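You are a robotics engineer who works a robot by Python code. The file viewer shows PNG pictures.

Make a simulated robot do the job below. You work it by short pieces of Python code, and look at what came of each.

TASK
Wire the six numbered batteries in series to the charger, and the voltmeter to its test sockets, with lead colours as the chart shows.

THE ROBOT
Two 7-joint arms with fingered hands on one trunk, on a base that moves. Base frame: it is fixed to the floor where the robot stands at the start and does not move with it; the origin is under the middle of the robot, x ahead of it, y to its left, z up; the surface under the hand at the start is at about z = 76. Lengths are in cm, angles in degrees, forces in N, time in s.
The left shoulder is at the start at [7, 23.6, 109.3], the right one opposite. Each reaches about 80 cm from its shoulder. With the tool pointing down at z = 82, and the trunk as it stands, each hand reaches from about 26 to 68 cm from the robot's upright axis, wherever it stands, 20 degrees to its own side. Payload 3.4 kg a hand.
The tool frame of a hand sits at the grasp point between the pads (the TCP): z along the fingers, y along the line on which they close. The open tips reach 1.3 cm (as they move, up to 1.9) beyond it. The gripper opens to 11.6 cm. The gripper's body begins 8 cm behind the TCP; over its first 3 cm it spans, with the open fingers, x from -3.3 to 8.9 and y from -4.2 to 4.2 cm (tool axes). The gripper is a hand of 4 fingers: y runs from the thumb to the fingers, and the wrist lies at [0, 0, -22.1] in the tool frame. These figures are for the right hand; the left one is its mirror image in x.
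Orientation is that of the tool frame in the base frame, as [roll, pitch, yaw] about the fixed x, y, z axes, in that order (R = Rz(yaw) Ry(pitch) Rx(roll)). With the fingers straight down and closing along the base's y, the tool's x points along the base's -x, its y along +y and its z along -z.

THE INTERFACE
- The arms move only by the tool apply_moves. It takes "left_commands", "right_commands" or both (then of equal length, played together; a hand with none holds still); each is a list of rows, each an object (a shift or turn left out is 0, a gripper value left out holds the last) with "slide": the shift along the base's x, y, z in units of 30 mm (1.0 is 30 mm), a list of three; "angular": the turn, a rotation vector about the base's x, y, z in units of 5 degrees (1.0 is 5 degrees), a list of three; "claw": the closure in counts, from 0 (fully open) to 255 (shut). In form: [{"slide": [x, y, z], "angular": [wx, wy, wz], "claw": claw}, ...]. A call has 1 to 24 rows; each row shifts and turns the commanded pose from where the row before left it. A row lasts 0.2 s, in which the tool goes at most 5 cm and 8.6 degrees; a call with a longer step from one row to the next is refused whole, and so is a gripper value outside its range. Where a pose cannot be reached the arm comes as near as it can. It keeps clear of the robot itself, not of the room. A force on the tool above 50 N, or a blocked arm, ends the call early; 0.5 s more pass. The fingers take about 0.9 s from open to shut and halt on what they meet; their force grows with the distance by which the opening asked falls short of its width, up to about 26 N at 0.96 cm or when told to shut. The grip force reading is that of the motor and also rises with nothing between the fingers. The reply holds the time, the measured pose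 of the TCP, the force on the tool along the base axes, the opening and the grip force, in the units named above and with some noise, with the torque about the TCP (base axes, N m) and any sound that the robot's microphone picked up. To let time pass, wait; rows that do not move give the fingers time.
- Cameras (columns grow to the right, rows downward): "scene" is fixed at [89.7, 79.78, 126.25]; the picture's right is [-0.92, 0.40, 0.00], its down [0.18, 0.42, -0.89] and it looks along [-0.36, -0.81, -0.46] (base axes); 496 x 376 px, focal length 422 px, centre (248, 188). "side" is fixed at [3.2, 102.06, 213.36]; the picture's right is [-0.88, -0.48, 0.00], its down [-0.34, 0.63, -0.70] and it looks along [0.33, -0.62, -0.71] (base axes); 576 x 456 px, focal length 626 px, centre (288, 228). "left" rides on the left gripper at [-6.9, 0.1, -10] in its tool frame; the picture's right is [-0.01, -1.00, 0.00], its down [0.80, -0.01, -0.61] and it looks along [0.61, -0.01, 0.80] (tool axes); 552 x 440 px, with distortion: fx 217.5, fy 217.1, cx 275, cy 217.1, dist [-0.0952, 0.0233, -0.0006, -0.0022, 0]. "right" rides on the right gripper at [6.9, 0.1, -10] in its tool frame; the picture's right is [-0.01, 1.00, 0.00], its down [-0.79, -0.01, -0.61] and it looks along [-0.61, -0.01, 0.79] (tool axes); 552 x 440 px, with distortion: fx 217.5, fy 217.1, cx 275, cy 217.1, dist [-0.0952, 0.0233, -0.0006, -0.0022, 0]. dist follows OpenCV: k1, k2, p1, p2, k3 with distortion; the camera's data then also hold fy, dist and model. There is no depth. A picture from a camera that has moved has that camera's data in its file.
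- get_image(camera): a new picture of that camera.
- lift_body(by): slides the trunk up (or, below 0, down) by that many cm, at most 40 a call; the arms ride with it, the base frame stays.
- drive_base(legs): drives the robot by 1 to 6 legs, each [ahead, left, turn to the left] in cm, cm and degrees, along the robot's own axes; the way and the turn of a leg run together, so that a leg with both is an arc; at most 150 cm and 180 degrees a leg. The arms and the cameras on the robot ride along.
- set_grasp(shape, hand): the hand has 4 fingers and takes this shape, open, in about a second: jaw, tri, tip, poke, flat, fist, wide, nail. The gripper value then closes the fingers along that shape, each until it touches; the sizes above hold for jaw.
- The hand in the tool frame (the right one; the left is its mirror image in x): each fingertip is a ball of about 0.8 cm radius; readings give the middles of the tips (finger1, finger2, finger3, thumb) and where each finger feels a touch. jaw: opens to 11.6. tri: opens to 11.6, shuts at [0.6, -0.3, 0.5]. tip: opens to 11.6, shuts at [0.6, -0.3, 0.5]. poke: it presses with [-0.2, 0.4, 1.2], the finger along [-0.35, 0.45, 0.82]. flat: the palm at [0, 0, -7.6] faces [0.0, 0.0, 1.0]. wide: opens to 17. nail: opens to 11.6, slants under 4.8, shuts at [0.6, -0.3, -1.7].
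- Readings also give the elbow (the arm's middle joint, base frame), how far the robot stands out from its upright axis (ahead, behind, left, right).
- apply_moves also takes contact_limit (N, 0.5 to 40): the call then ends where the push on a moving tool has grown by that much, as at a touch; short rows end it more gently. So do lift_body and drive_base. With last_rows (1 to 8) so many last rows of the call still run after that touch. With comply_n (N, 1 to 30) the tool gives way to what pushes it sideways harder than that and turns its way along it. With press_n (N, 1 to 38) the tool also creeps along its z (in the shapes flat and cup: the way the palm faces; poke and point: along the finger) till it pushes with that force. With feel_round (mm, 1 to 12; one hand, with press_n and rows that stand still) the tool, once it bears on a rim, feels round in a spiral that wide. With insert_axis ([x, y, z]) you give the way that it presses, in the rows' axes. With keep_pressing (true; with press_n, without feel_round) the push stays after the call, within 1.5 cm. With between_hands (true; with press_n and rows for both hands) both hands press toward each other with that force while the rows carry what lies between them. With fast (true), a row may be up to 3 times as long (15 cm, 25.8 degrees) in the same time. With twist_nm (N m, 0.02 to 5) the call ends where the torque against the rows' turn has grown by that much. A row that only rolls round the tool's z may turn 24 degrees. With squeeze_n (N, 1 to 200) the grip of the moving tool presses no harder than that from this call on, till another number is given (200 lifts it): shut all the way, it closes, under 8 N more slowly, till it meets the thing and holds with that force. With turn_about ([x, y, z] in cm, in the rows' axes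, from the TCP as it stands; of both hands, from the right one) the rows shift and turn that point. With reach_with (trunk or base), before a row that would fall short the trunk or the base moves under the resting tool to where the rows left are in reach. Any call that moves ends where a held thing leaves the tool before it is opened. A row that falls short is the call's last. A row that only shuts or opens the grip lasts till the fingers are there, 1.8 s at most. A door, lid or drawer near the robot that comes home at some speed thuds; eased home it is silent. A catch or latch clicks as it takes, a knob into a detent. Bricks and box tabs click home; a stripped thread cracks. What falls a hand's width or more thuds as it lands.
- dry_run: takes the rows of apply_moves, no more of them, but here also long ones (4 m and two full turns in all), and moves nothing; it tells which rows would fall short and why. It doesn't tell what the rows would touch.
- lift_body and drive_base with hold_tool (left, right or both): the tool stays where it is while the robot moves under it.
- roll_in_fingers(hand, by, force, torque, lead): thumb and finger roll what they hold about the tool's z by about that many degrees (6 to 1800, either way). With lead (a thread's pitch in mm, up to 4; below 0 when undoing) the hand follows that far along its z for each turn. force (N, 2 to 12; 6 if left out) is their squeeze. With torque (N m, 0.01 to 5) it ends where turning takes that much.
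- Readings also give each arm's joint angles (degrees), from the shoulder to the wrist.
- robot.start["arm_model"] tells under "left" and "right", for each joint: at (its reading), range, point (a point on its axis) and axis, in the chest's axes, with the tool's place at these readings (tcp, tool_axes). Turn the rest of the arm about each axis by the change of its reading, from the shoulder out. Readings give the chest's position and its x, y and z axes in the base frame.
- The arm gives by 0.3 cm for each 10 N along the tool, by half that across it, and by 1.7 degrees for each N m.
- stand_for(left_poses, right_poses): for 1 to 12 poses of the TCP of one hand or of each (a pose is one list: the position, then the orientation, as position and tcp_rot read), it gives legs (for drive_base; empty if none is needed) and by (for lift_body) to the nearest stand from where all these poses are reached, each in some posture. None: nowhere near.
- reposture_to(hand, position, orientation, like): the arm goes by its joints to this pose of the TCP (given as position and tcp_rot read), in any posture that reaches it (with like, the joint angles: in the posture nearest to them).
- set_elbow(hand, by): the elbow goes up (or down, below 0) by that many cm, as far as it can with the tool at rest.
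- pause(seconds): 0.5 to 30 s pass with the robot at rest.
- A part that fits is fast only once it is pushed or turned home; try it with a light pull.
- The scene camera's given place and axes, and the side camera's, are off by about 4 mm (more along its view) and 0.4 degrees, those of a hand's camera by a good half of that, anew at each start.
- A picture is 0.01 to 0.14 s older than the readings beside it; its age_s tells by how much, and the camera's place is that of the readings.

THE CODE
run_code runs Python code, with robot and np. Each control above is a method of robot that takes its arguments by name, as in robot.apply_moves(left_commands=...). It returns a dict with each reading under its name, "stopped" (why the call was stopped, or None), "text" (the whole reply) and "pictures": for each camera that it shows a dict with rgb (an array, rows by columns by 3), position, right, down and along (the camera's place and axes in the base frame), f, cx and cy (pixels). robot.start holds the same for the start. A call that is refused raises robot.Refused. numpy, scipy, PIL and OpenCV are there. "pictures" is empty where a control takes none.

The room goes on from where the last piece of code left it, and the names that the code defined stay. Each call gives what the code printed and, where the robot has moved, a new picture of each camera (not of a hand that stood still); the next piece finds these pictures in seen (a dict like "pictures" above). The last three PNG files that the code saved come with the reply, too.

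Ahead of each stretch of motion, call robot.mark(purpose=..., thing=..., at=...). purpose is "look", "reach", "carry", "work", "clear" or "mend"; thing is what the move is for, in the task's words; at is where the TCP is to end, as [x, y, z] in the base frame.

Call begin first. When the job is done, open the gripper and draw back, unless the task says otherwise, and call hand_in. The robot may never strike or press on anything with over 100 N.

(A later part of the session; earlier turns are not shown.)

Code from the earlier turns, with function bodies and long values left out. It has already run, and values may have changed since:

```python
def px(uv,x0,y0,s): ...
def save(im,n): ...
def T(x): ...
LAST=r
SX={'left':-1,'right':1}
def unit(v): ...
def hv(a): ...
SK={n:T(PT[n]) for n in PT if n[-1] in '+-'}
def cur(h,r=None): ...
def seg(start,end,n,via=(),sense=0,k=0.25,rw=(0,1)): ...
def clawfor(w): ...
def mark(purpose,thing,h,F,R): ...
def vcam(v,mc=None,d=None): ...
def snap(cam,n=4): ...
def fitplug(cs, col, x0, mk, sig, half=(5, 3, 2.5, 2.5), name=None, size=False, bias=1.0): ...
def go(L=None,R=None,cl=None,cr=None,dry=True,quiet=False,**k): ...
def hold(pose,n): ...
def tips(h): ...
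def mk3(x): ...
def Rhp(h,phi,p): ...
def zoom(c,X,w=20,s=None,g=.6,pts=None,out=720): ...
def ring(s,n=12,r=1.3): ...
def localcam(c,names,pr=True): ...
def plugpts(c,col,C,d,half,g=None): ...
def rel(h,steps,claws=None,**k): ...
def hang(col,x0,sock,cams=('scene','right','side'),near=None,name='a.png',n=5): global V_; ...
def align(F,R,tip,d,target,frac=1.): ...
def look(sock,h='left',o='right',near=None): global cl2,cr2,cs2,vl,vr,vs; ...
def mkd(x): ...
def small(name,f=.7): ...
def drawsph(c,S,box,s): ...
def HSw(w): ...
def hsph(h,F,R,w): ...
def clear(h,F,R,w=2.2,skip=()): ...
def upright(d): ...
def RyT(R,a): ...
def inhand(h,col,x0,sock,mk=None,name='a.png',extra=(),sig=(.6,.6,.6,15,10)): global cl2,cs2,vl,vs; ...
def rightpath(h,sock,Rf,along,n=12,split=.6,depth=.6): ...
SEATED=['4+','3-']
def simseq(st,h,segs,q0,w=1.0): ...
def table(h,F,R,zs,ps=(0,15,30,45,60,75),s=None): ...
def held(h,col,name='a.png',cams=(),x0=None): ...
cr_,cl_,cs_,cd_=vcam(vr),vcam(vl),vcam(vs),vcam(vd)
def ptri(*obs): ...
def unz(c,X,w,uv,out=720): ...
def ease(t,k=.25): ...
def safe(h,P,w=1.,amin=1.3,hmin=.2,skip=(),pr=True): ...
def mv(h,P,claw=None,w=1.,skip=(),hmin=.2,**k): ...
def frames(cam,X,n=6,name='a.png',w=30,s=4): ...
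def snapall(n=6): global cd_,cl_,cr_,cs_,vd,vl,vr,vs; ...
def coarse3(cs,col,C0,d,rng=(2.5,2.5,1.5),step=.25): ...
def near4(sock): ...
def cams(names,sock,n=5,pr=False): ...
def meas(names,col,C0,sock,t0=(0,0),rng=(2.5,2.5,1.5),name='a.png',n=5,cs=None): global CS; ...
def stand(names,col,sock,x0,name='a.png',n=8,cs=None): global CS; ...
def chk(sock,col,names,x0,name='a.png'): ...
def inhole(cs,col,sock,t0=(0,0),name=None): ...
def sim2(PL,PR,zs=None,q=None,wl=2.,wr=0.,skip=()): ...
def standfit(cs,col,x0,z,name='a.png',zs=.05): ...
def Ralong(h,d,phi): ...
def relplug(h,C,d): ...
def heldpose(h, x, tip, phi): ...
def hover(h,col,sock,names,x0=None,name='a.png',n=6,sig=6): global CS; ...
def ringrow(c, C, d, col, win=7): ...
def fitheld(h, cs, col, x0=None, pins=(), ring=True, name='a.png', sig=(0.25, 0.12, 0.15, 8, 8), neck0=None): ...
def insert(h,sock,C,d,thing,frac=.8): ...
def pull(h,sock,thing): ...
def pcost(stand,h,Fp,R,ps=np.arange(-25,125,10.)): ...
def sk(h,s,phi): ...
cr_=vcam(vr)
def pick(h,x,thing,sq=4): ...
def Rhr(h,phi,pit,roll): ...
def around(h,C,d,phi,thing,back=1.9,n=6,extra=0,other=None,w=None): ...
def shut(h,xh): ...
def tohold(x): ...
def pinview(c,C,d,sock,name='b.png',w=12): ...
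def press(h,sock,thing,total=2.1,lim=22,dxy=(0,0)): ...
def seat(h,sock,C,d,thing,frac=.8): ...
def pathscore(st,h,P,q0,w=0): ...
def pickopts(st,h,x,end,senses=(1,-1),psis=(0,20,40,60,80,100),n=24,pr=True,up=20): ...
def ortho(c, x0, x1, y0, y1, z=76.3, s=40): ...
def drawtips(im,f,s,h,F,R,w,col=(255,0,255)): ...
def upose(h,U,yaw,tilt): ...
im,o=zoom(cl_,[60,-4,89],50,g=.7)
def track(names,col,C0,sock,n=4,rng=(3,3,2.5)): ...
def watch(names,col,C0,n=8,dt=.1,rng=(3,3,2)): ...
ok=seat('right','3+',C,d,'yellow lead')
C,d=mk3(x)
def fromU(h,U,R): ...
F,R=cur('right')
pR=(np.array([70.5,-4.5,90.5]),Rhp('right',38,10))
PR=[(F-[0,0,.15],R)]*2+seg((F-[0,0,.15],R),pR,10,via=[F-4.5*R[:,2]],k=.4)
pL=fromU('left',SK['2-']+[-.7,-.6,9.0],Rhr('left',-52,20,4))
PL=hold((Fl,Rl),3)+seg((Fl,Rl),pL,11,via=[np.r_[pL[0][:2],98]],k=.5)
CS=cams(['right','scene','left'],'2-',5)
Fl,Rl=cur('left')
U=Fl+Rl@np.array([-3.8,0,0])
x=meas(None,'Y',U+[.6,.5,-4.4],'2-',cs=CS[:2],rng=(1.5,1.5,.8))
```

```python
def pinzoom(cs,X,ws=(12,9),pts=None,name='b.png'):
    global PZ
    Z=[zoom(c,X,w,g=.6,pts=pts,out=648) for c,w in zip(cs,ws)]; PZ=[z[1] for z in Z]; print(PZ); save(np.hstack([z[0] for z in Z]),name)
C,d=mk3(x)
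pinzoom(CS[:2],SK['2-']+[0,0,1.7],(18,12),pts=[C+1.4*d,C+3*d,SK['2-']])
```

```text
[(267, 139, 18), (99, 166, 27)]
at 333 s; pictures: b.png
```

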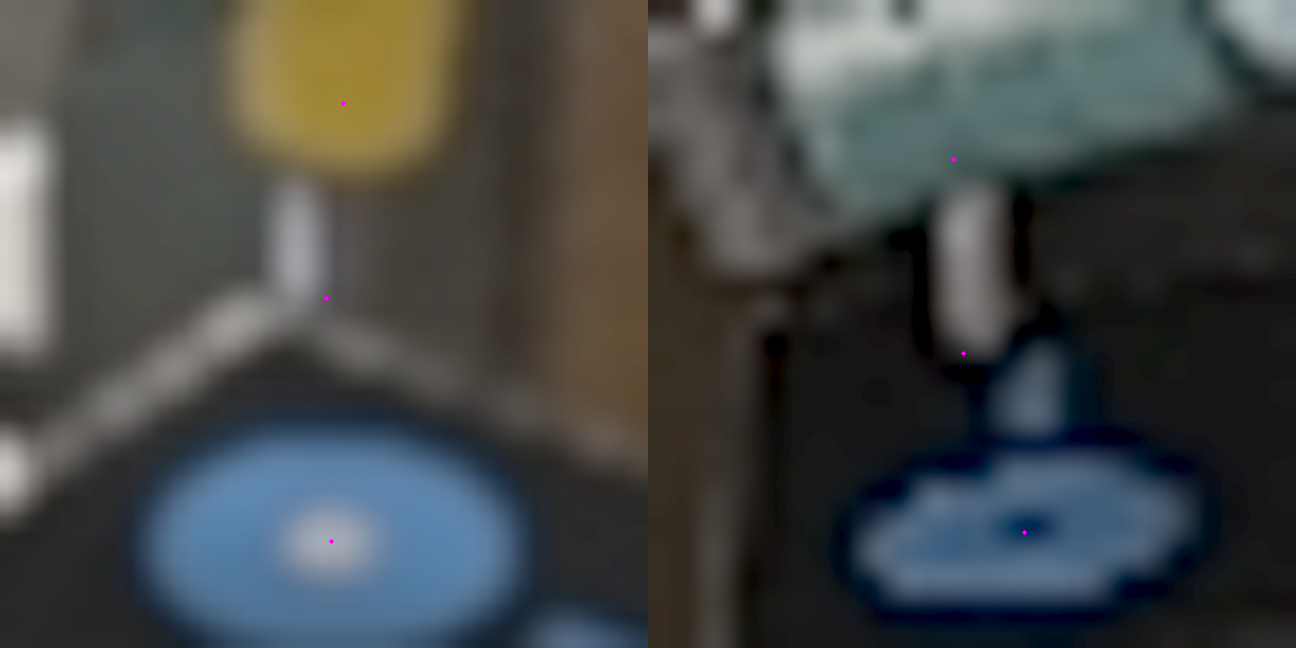

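```python
tip,e=ptri((CS[0],px((313,300),*PZ[0])),(CS[1],px((975-648,356),*PZ[1]))); print(tip-SK['2-'],e)
h='left'; F,R=cur(h); F1,R1=align(F,R,tip,d,SK['2-']+[0,0,.55],.9)
P=seg((F,R),(F1,R1),5,k=.5); sim2(P,[cur('right')],wl=0,wr=2.2)
mark('carry','yellow plug to 2-',h,F1,R1); go(L=P)
CS=cams(['right','scene','left'],'2-',5)
x=meas(None,'Y',SK['2-']+[0,0,3.55],'2-',cs=CS[:2],rng=(.6,.6,.4)); C,d=mk3(x)
pinzoom(CS[:2],SK['2-']+[0,0,1.2],(18,12),pts=[C+1.4*d,C+3*d,SK['2-']])
```

```text
[0.14 0.3  1.74] [[-0.1, 0.1], [-0.0, -0.0]]
   left [ 12  26 -23  80  97 -30  28] psi 35 m 48 j 4 arm {} hand {}
   right [  5  24 -45  98  66  -6  44] psi 42 m 46 j 0 arm {} hand {}
   between 8.3 (row 0)
t 334.2 stopped: None stand [ 24.66   2.1  -10.34 127.36]
  left F [82.73  5.37 89.35] z [ 0.53 -0.79 -0.3 ] w 0.0 g 12.0 f [-0.1  -0.72 -0.2 ] q [ 12  26 -23  81  95 -30  29] el [ 44.8  33.5 103.5]
fit [84.39  4.7  88.3   2.    7.12] bias -0.32 n [59, 4] rms 0.20 
score 1.36 tip rel 2- [0.2  0.17 0.29] d [ 0.03  0.12 -0.99]
[(267, 142, 18), (100, 168, 27)]
at 334 s; pictures: scene, left, side, a.png, b.png
```

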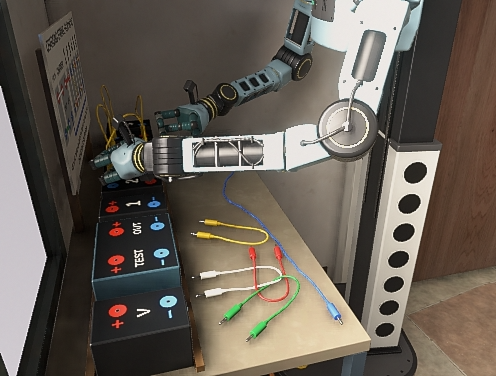

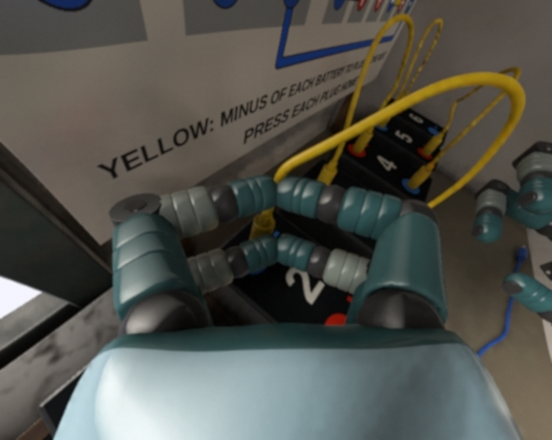

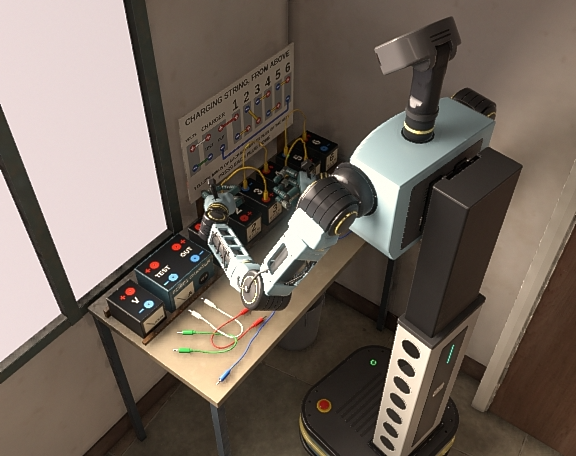

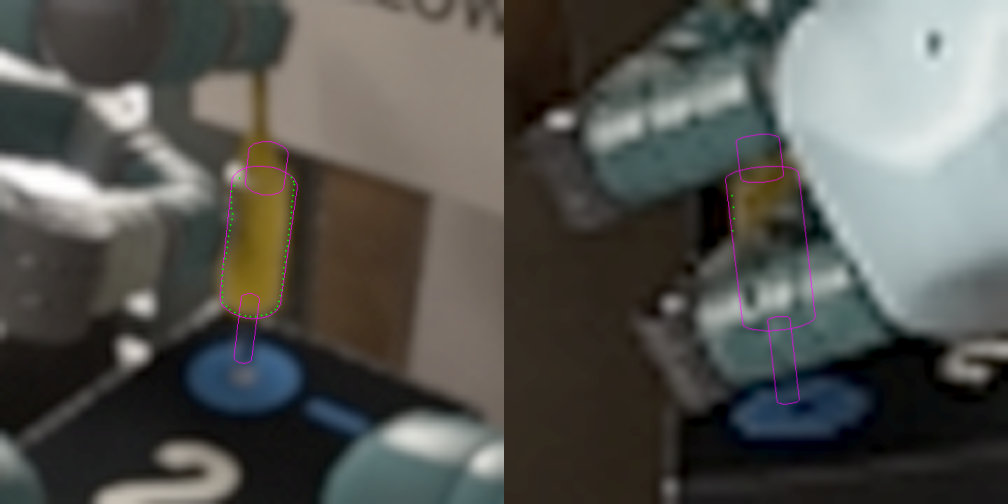

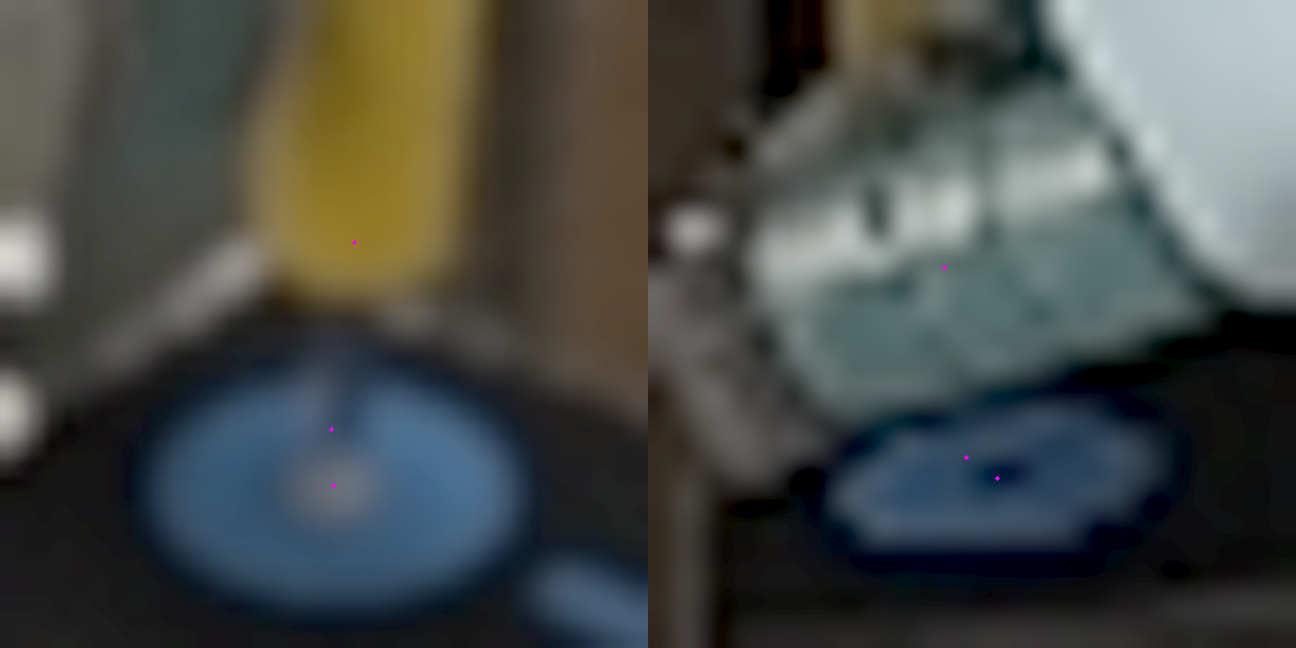

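```python
F2,R2=cur('left'); tp=F2+R2@R.T@(tip-F); print('rigid',tp-SK['2-'])
x=fitplug([CS[0],CS[2]],'Y',np.r_[tp+[0,0,3],2,4],mk3,[.3,.3,.1,6,6],half=(3,2.5,2,2),name='a.png'); C,d=mk3(x); print(C+3*d-SK['2-'],d)
im,o=zoom(CS[2],C,40,g=.55,pts=[C-1.4*d,C+1.4*d,C+3*d,SK['2-']]); save(im,'b.png')
```

```text
rigid [-0.04 -0.11  0.46]
Traceback (most recent call last):
  File "code189", line 2, in <module>
    x=fitplug([CS[0],CS[2]],'Y',np.r_[tp+[0,0,3],2,4],mk3,[.3,.3,.1,6,6],half=(3,2.5,2,2),name='a.png'); C,d=mk3(x); print(C+3*d-SK['2-'],d)
                     ~~^^^
IndexError: list index out of range
at 334 s; pictures: none, as the robot has not moved
```

```python
c3=cams(['right','left'],'2-',6,pr=True)
x=fitplug([c3[0],vcam(snap('left',6))],'Y',np.r_[tp+[0,0,3],2,4],mk3,[.3,.3,.1,6,6],half=(3,2.5,2,2),name='a.png'); C,d=mk3(x); print(C+3*d-SK['2-'],d)
im,o=zoom(vcam(snap('left',6)),C,40,g=.55,pts=[C-1.4*d,C+1.4*d,C+3*d,SK['2-']]); save(im,'b.png')
```

```text
local shifts [[0.59, -0.68]]
  local shifts []
fit [84.33  4.72 88.42 -0.4   3.68] bias -0.20 n [58, 36] rms 0.17 
[0.02 0.01 0.39] [-0.01  0.06 -1.  ]
at 334 s; pictures: a.png, b.png
```

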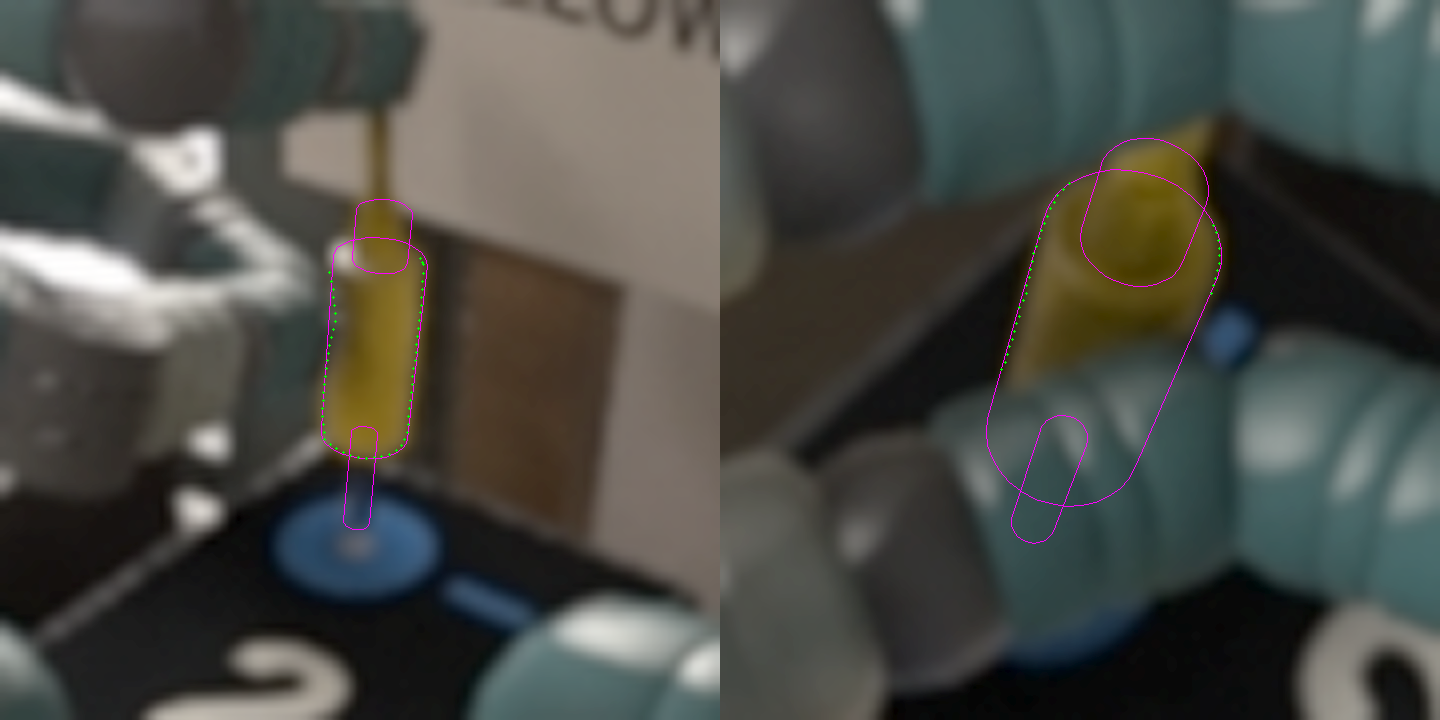

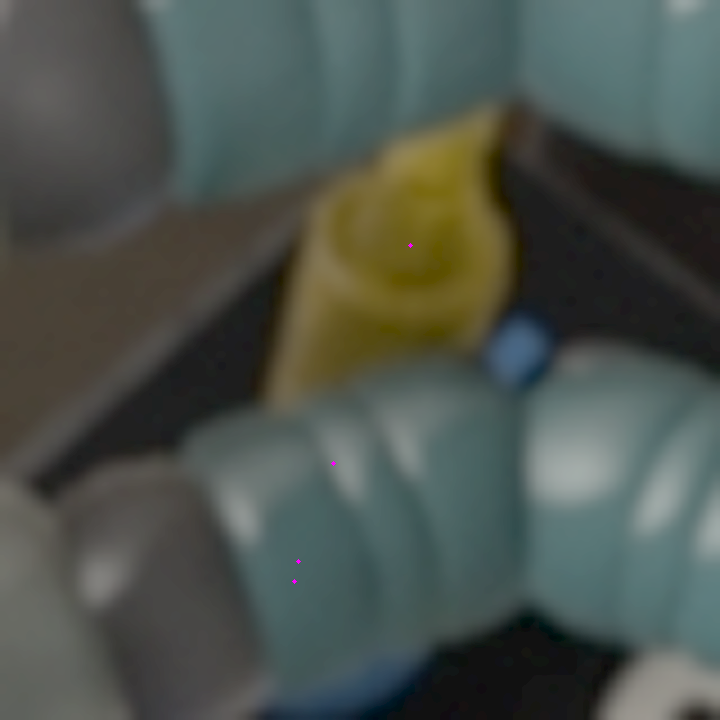

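```python
h='left'; F,R=cur(h); mark('work','yellow lead: put pin into 2-',h,F-[0,0,1],R)
rel(h,[[0,0,-.25]]*4+[[0,0,0]],contact_limit=3); tips(h)
c3=[cams(['right'],'2-',6)[0],vcam(snap('left',6))]
x=fitplug(c3,'Y',np.r_[SK['2-']+[0,-.15,2.5],0,3],mk3,[.3,.3,.4,6,6],half=(3,2.5,2,2),name='a.png'); C,d=mk3(x); print(C+3*d-SK['2-'],d); small('a.png'); relplug(h,C,d)
```

```text
t 335.4 stopped: None stand [ 24.65   2.1  -10.34 127.36]
  left F [82.7   5.34 88.51] z [ 0.54 -0.79 -0.3 ] w 0.0 g 12.0 f [-0.17  0.48  0.7 ] q [ 11  25 -22  79  96 -31  26] el [ 44.8  32.9 103. ]
   tips [[-1.94, 0.74, -1.85], [1.84, 0.48, -1.72], [1.87, -0.43, -1.68], [-1.9, -0.49, -1.86]] touch None
fit [84.26  4.75 87.77 -2.1   1.91] bias -0.18 n [43, 33] rms 0.16 
[-0.14 -0.05 -0.27] [-0.04  0.03 -1.  ]
axis in hand y 0.87 z 1.35 along 0.67 d [0.95 0.19 0.25]
at 335 s; pictures: scene, left, side, a.png
```

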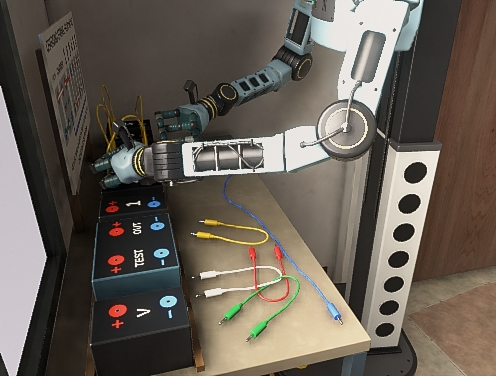

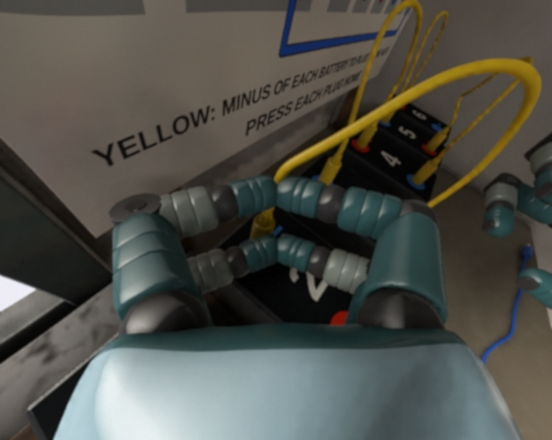

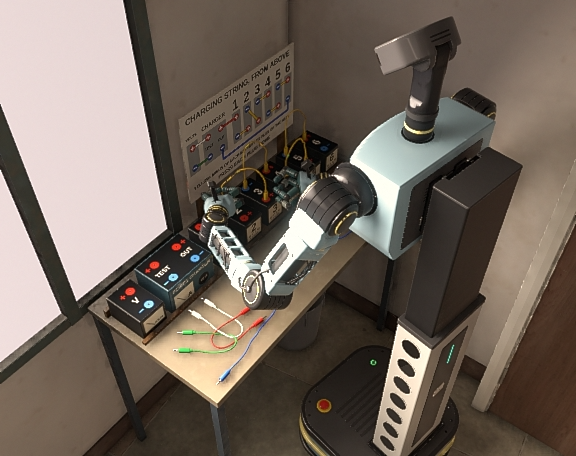

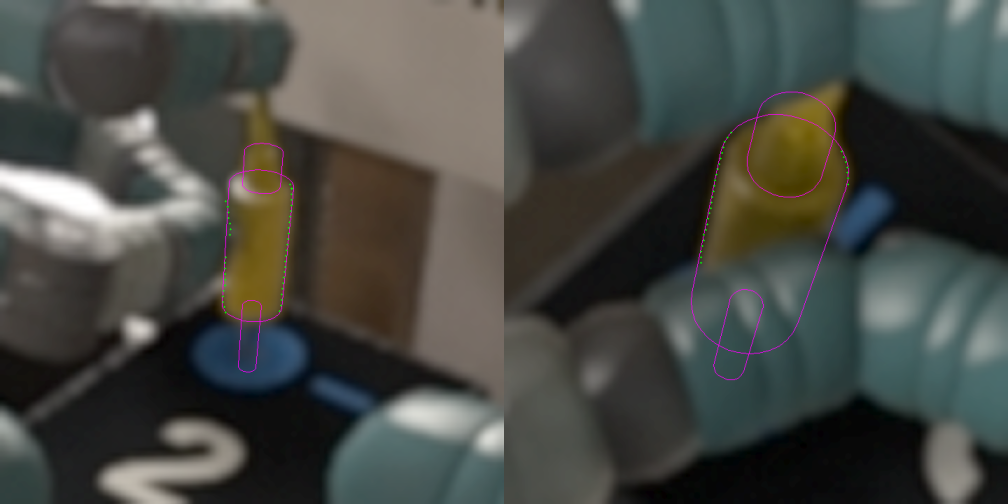

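```python
h='left'; F,R=cur(h)
R1=Rhp(h,-54,5); F1=SK['2-']+[0,-.03,4.75]-.12*R1[:,2]
F0=F-[0,0,.35]
P=[(F-[0,0,.2],R),(F0,R),(F0,R),(F0,R)]+seg((F0,R),(F1,R1),6,via=[F1-1.5*R1[:,2]],k=.4)
sim2(P,[cur('right')],wl=1.9,wr=2.2)
mark('reach','yellow lead: neck of its plug in 2-',h,F1,R1)
go(L=P,cl=[None]*3+[clawfor(1.9)]*7)
c3=cams(['left','right','scene'],'2-',5)
x=inhole(c3[:2],'Y','2-',(0,0),name='b.png'); small('b.png')
d=unit([x[0]/57.3,x[1]/57.3,-1]); C=SK['2-']+[x[3],x[4],0]+(x[2]-3)*d; v=relplug(h,C,d); F,R=cur(h)
xh,C2,d2=fitheld(h,c3[:2],'Y',[(C-F)@d,v[1],v[2],*(57.3*(R.T@d)[1:])],sig=(.25,.3,.3,5,5)); print(C2+3*d2-SK['2-'],d2)
```

```text
left [ 10  13 -10  71 110 -39 -10] psi 17 m 36 j 9 arm {} hand {'boxes': 1.6, 'chart': 2.1, 'charger': 2.8}
   right [  5  24 -45  98  66  -6  44] psi 42 m 46 j 0 arm {} hand {}
   between 8.2 (row 0)
t 338.5 stopped: None stand [ 24.66   2.08 -10.34 127.36]
  left F [84.26  4.8  89.64] z [ 0.58 -0.81 -0.08] w 1.98 g 0.1 f [-0.07 -0.92  0.1 ] q [ 10  13 -10  72 110 -39 -11] el [ 43.8  28.  101.7]
fit [-0.53  2.18  0.49  0.01 -0.09] bias -0.10 n [54, 25] rms 0.17 
axis in hand y -0.02 z 0.18 along 2.10 d [1.   0.02 0.05]
held [ 2.18 -0.07  0.24  1.83  2.   -0.16] n [60, 25] rms 0.19 ring 3.8
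[ 0.03 -0.06 -0.58] [-0.    0.06 -1.  ]
at 338 s; pictures: scene, left, side, b.png, a.png
```

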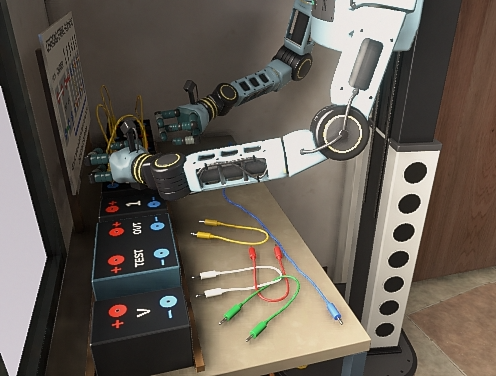

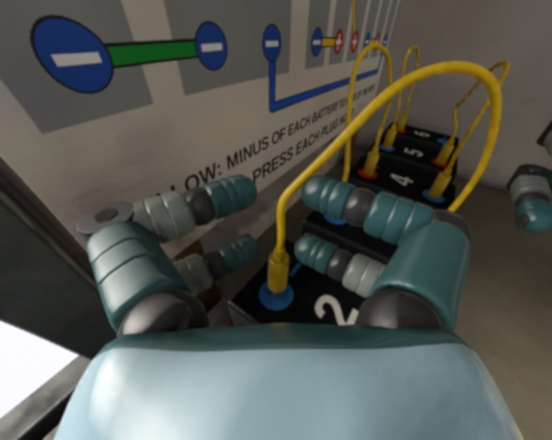

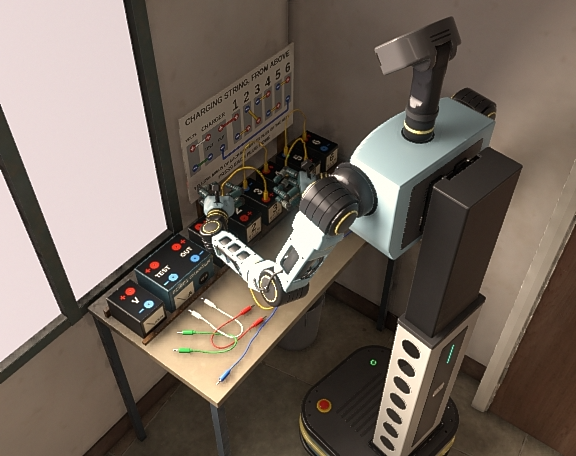

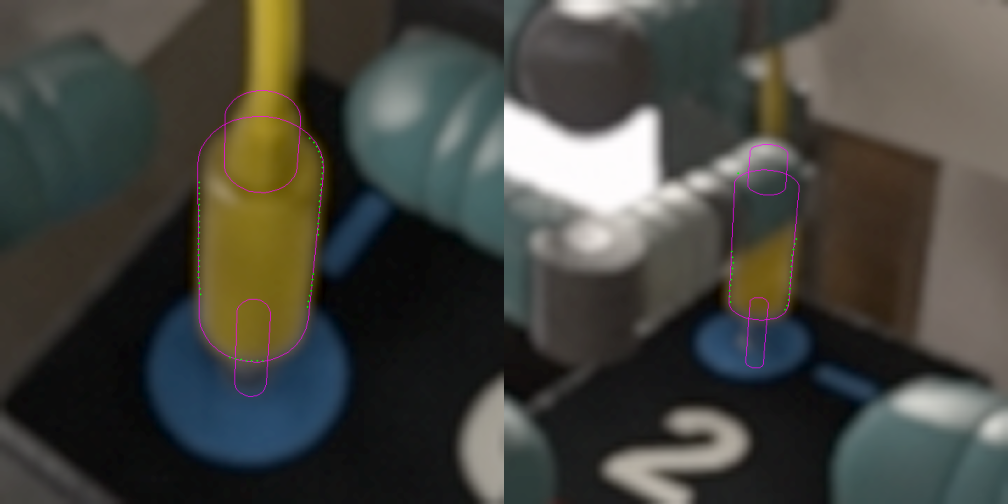

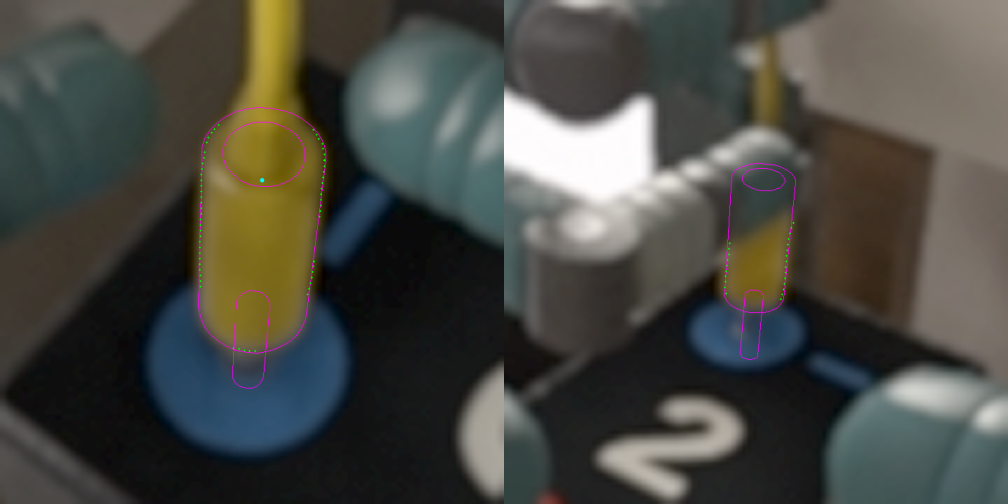

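```python
xh[0]=2.14; xh[2]=.21
ok=shut('left',xh); print(ok)
if ok:
    ok=press('left','2-','yellow lead',total=2.45)
    if ok: pull('left','2-','yellow lead'); SEATED.append('2-')
print(ok,cur('left')[0]-SK['2-'])
```

```text
t 340.2 stopped: None stand [ 24.63   2.09 -10.34 127.36]
  left F [84.34  4.72 89.82] z [ 0.58 -0.81 -0.08] w 0.02 g 26.5 f [-0.1   0.15  1.04] q [ 10  13 -10  72 109 -39 -10] el [ 43.6  28.2 101.4]
    left_touch : [None, [1.99, 0.3, -1.54], [2.01, -0.21, -1.63], None]
   tips [[-1.93, 0.84, -1.84], [1.87, 0.86, -1.72], [1.92, -0.64, -1.75], [-1.94, -0.69, -1.83]] touch [None, [1.99, 0.3, -1.54], [2.01, -0.21, -1.63], None]
True
t 342.6 stopped: stopped in row 9 (left hand): the force on the tool changed by as much as was asked; the commanded pose now lies on the row's line, as far along as the tool got stand [ 24.38   2.18 -10.34 127.38]
  left F [84.14  4.98 88.47] z [ 0.58 -0.81 -0.09] w 0.02 g 25.9 f [-3.04  0.77  9.9 ] q [ 11  12  -9  68 110 -40 -14] el [ 44.2  27.4 101.4]
    left_touch : [None, [1.9, 0.37, -1.61], [1.85, -0.31, -1.56], None]
    heard : snap
    stopped in row 9 (left hand) : the force on the tool changed by as much as was asked; the commanded pose now lies on the row's line, as far along as the tool got
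   tips [[-1.93, 0.84, -1.84], [1.87, 0.86, -1.72], [1.92, -0.64, -1.75], [-1.94, -0.69, -1.83]] touch [None, [1.9, 0.37, -1.61], [1.85, -0.31, -1.56], None]
t 343.6 stopped: None stand [ 24.68   2.18 -10.34 127.4 ]
  left F [84.21  4.74 88.96] z [ 0.58 -0.81 -0.09] w 0.02 g 26.4 f [-2.15  1.03 -0.6 ] q [ 10  12  -9  70 110 -40 -13] el [ 44.   28.  101.4]
    left_touch : [None, [2.18, 0.34, -1.71], [2.19, -0.25, -1.62], None]
   tips [[-1.93, 0.84, -1.84], [1.87, 0.86, -1.72], [1.92, -0.64, -1.75], [-1.94, -0.69, -1.83]] touch [None, [2.18, 0.34, -1.71], [2.19, -0.25, -1.62], None]
True [-0.08 -0.16  3.93]
at 344 s; pictures: scene, left, side
```

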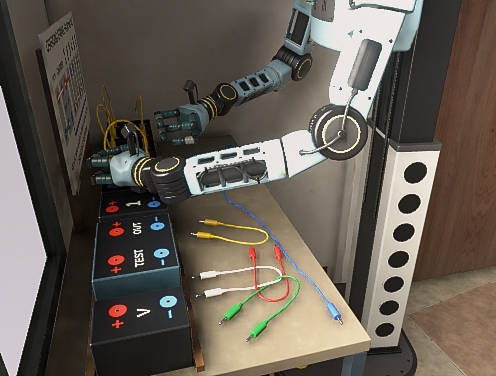

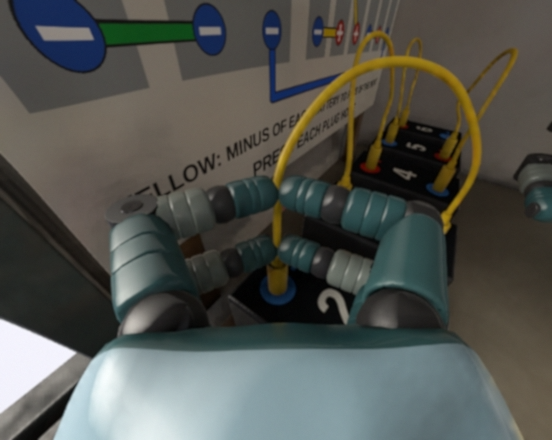

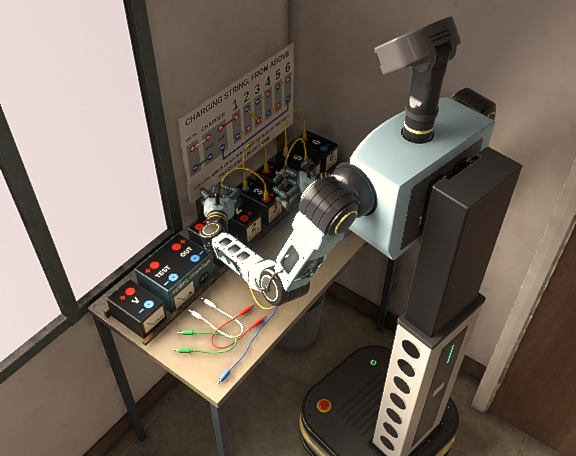

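```python
c3=cams(['left','right'],'2-',5)
def depthfit(cs,col,sock,name='a.png'):
    H=SK[sock]
    def mk(x): d=unit([x[0]/57.3,x[1]/57.3,-1]); return H+[x[3],x[4],0]+(x[2]-3)*d,d
    x=fitplug(cs,col,[0,0,1.4,0,0],mk,[3,3,.5,.06,.06],half=(3,2.5,2,2),name=name)
    if name: small(name)
    return x
depthfit(c3,'Y','2-'); print(T(LAST['left_ft_force']))
```

```text
fit [-0.1   3.13  1.4  -0.1  -0.04] bias -0.15 n [14, 23] rms 0.20 
[-1.96  1.63 -0.7 ]
at 344 s; pictures: a.png
```

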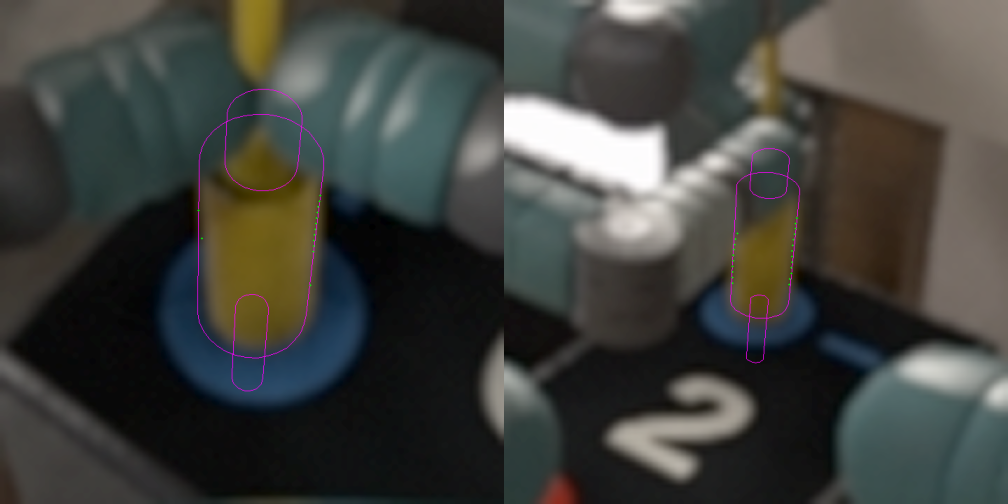

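```python
xh,C2,d2=fitheld('left',c3[:2],'Y',[2.3,0,.15,0,4],sig=(.5,.12,.15,3,3)); print(C2+3*d2-SK['2-'],d2)
cr=vcam(snap('right',8)); cs=vcam(snap('scene',8)); cd=vcam(snap('side',8))
Z=[zoom(c3[1],SK['2-']+[0,0,1.4],18,g=.6,pts=[SK['2-']+[0,0,z] for z in(0,2.8)])[0],zoom(cr,SK['3-']+[0,0,1.4],18,g=.6,pts=[SK['3-']+[0,0,z] for z in(0,2.8)])[0]]
save(np.hstack(Z),'b.png')
```

```text
held [ 2.4  -0.04  0.11 -0.48  1.36 -0.17] n [13, 23] rms 0.11 ring 6.2
[-0.26 -0.02 -1.47] [-0.04  0.05 -1.  ]
at 344 s; pictures: a.png, b.png
```

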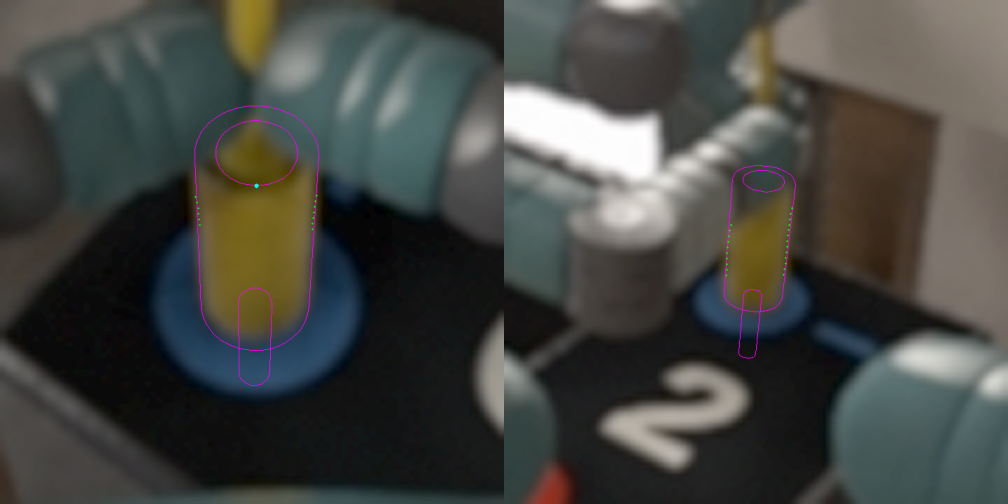

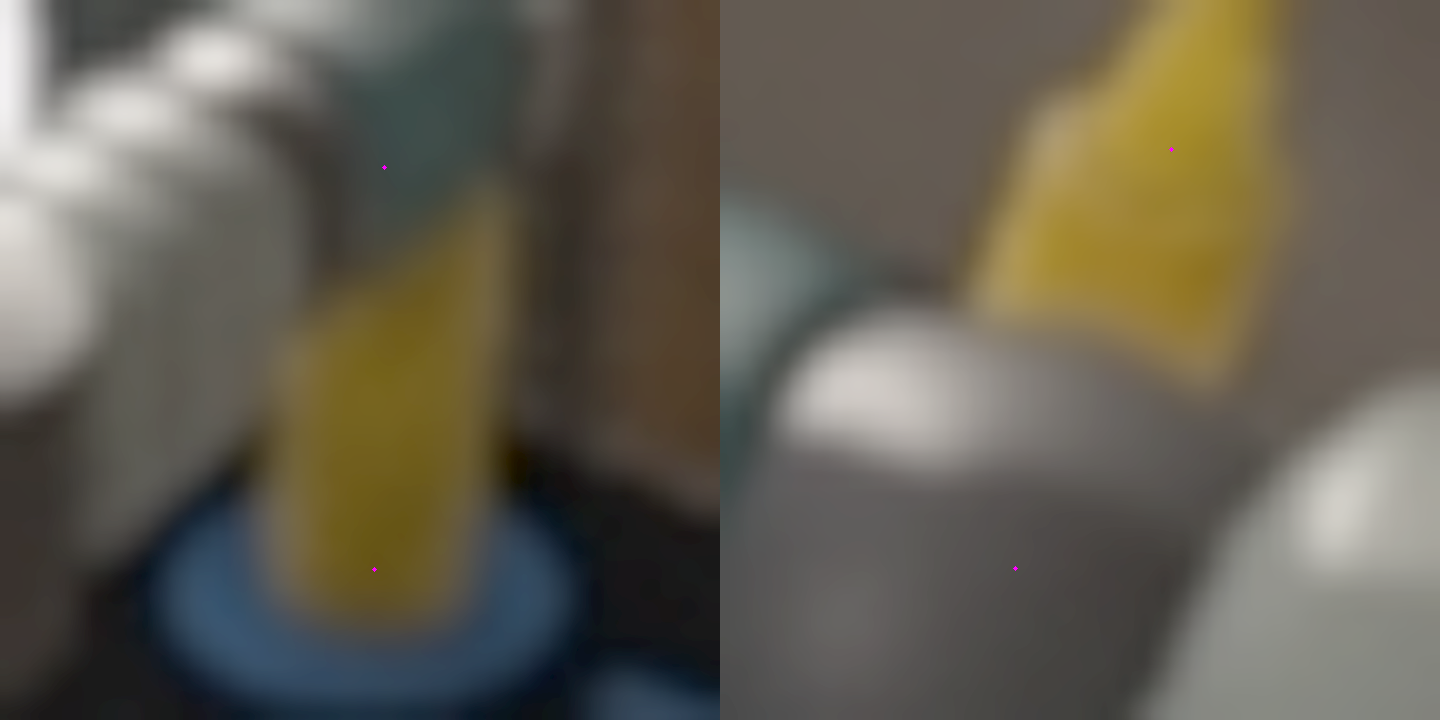

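```python
h='left'; F,R=cur(h); mark('work','yellow lead: light pull on plug in 2-',h,F+[0,0,.3],R)
rel(h,[[0,0,.15],[0,0,.15],[0,0,0],[0,0,0]]); tips(h)
c3=cams(['left','right'],'2-',5)
save(np.hstack([zoom(c3[1],SK['2-']+[0,0,1.4],18,g=.6,pts=[SK['2-']+[0,0,z] for z in(0,2.8)])[0],zoom(c3[0],SK['2-']+[0,0,1.4],40,g=.6)[0]]),'b.png')
```

```text
t 344.8 stopped: None stand [ 24.82   2.12 -10.34 127.39]
  left F [84.42  4.92 89.16] z [ 0.58 -0.81 -0.08] w 0.02 g 26.0 f [-1.46  1.25 -4.4 ] q [ 10  12  -9  70 110 -40 -12] el [ 44.   28.  101.4]
    left_touch : [None, [2.3, 0.31, -1.78], [2.25, -0.14, -1.58], None]
   tips [[-1.93, 0.84, -1.84], [1.9, 0.74, -1.76], [1.92, -0.64, -1.75], [-1.94, -0.69, -1.83]] touch [None, [2.3, 0.31, -1.78], [2.25, -0.14, -1.58], None]
at 345 s; pictures: scene, side, b.png
```

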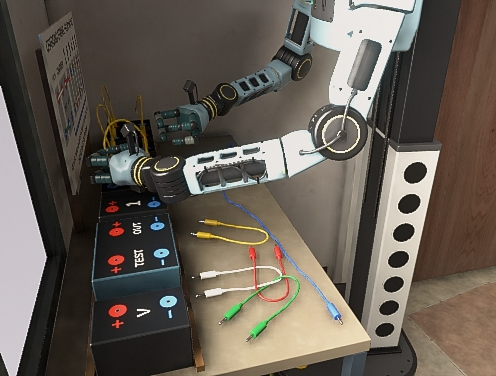

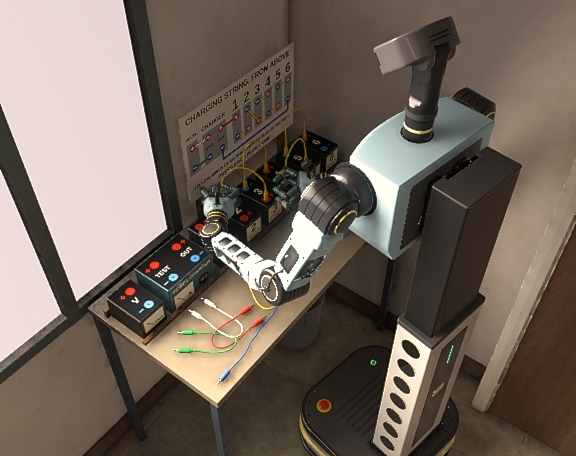

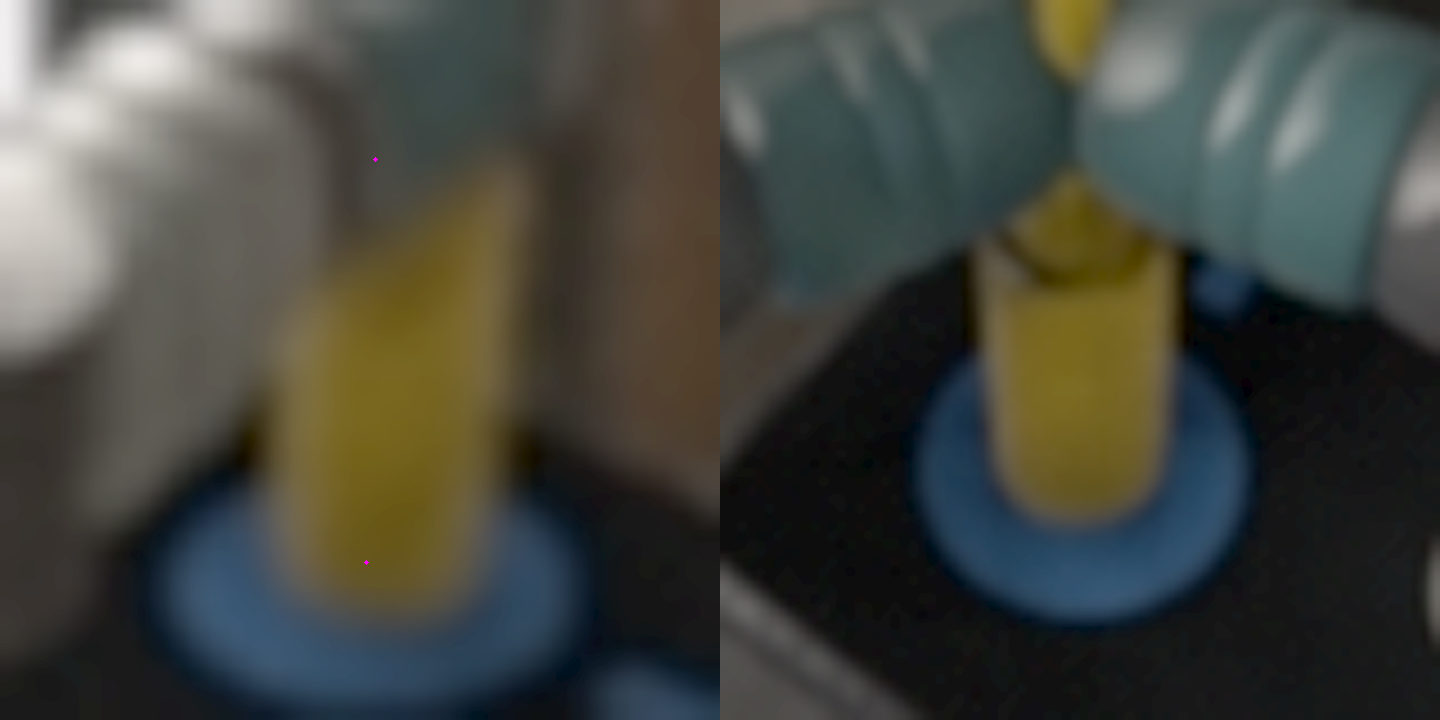

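```python
snapall(6)
im,f,s=ortho(cs_,46,74,5,50,76.3,s=26); save(im,'a.png')
im,f,s=ortho(cr_,46,74,5,50,76.3,s=26); save(im,'b.png')
im,f,s=ortho(cs_,46,74,-42,10,76.3,s=20); save(im,'c.png')
```

```text
at 345 s; pictures: a.png, b.png, c.png
```

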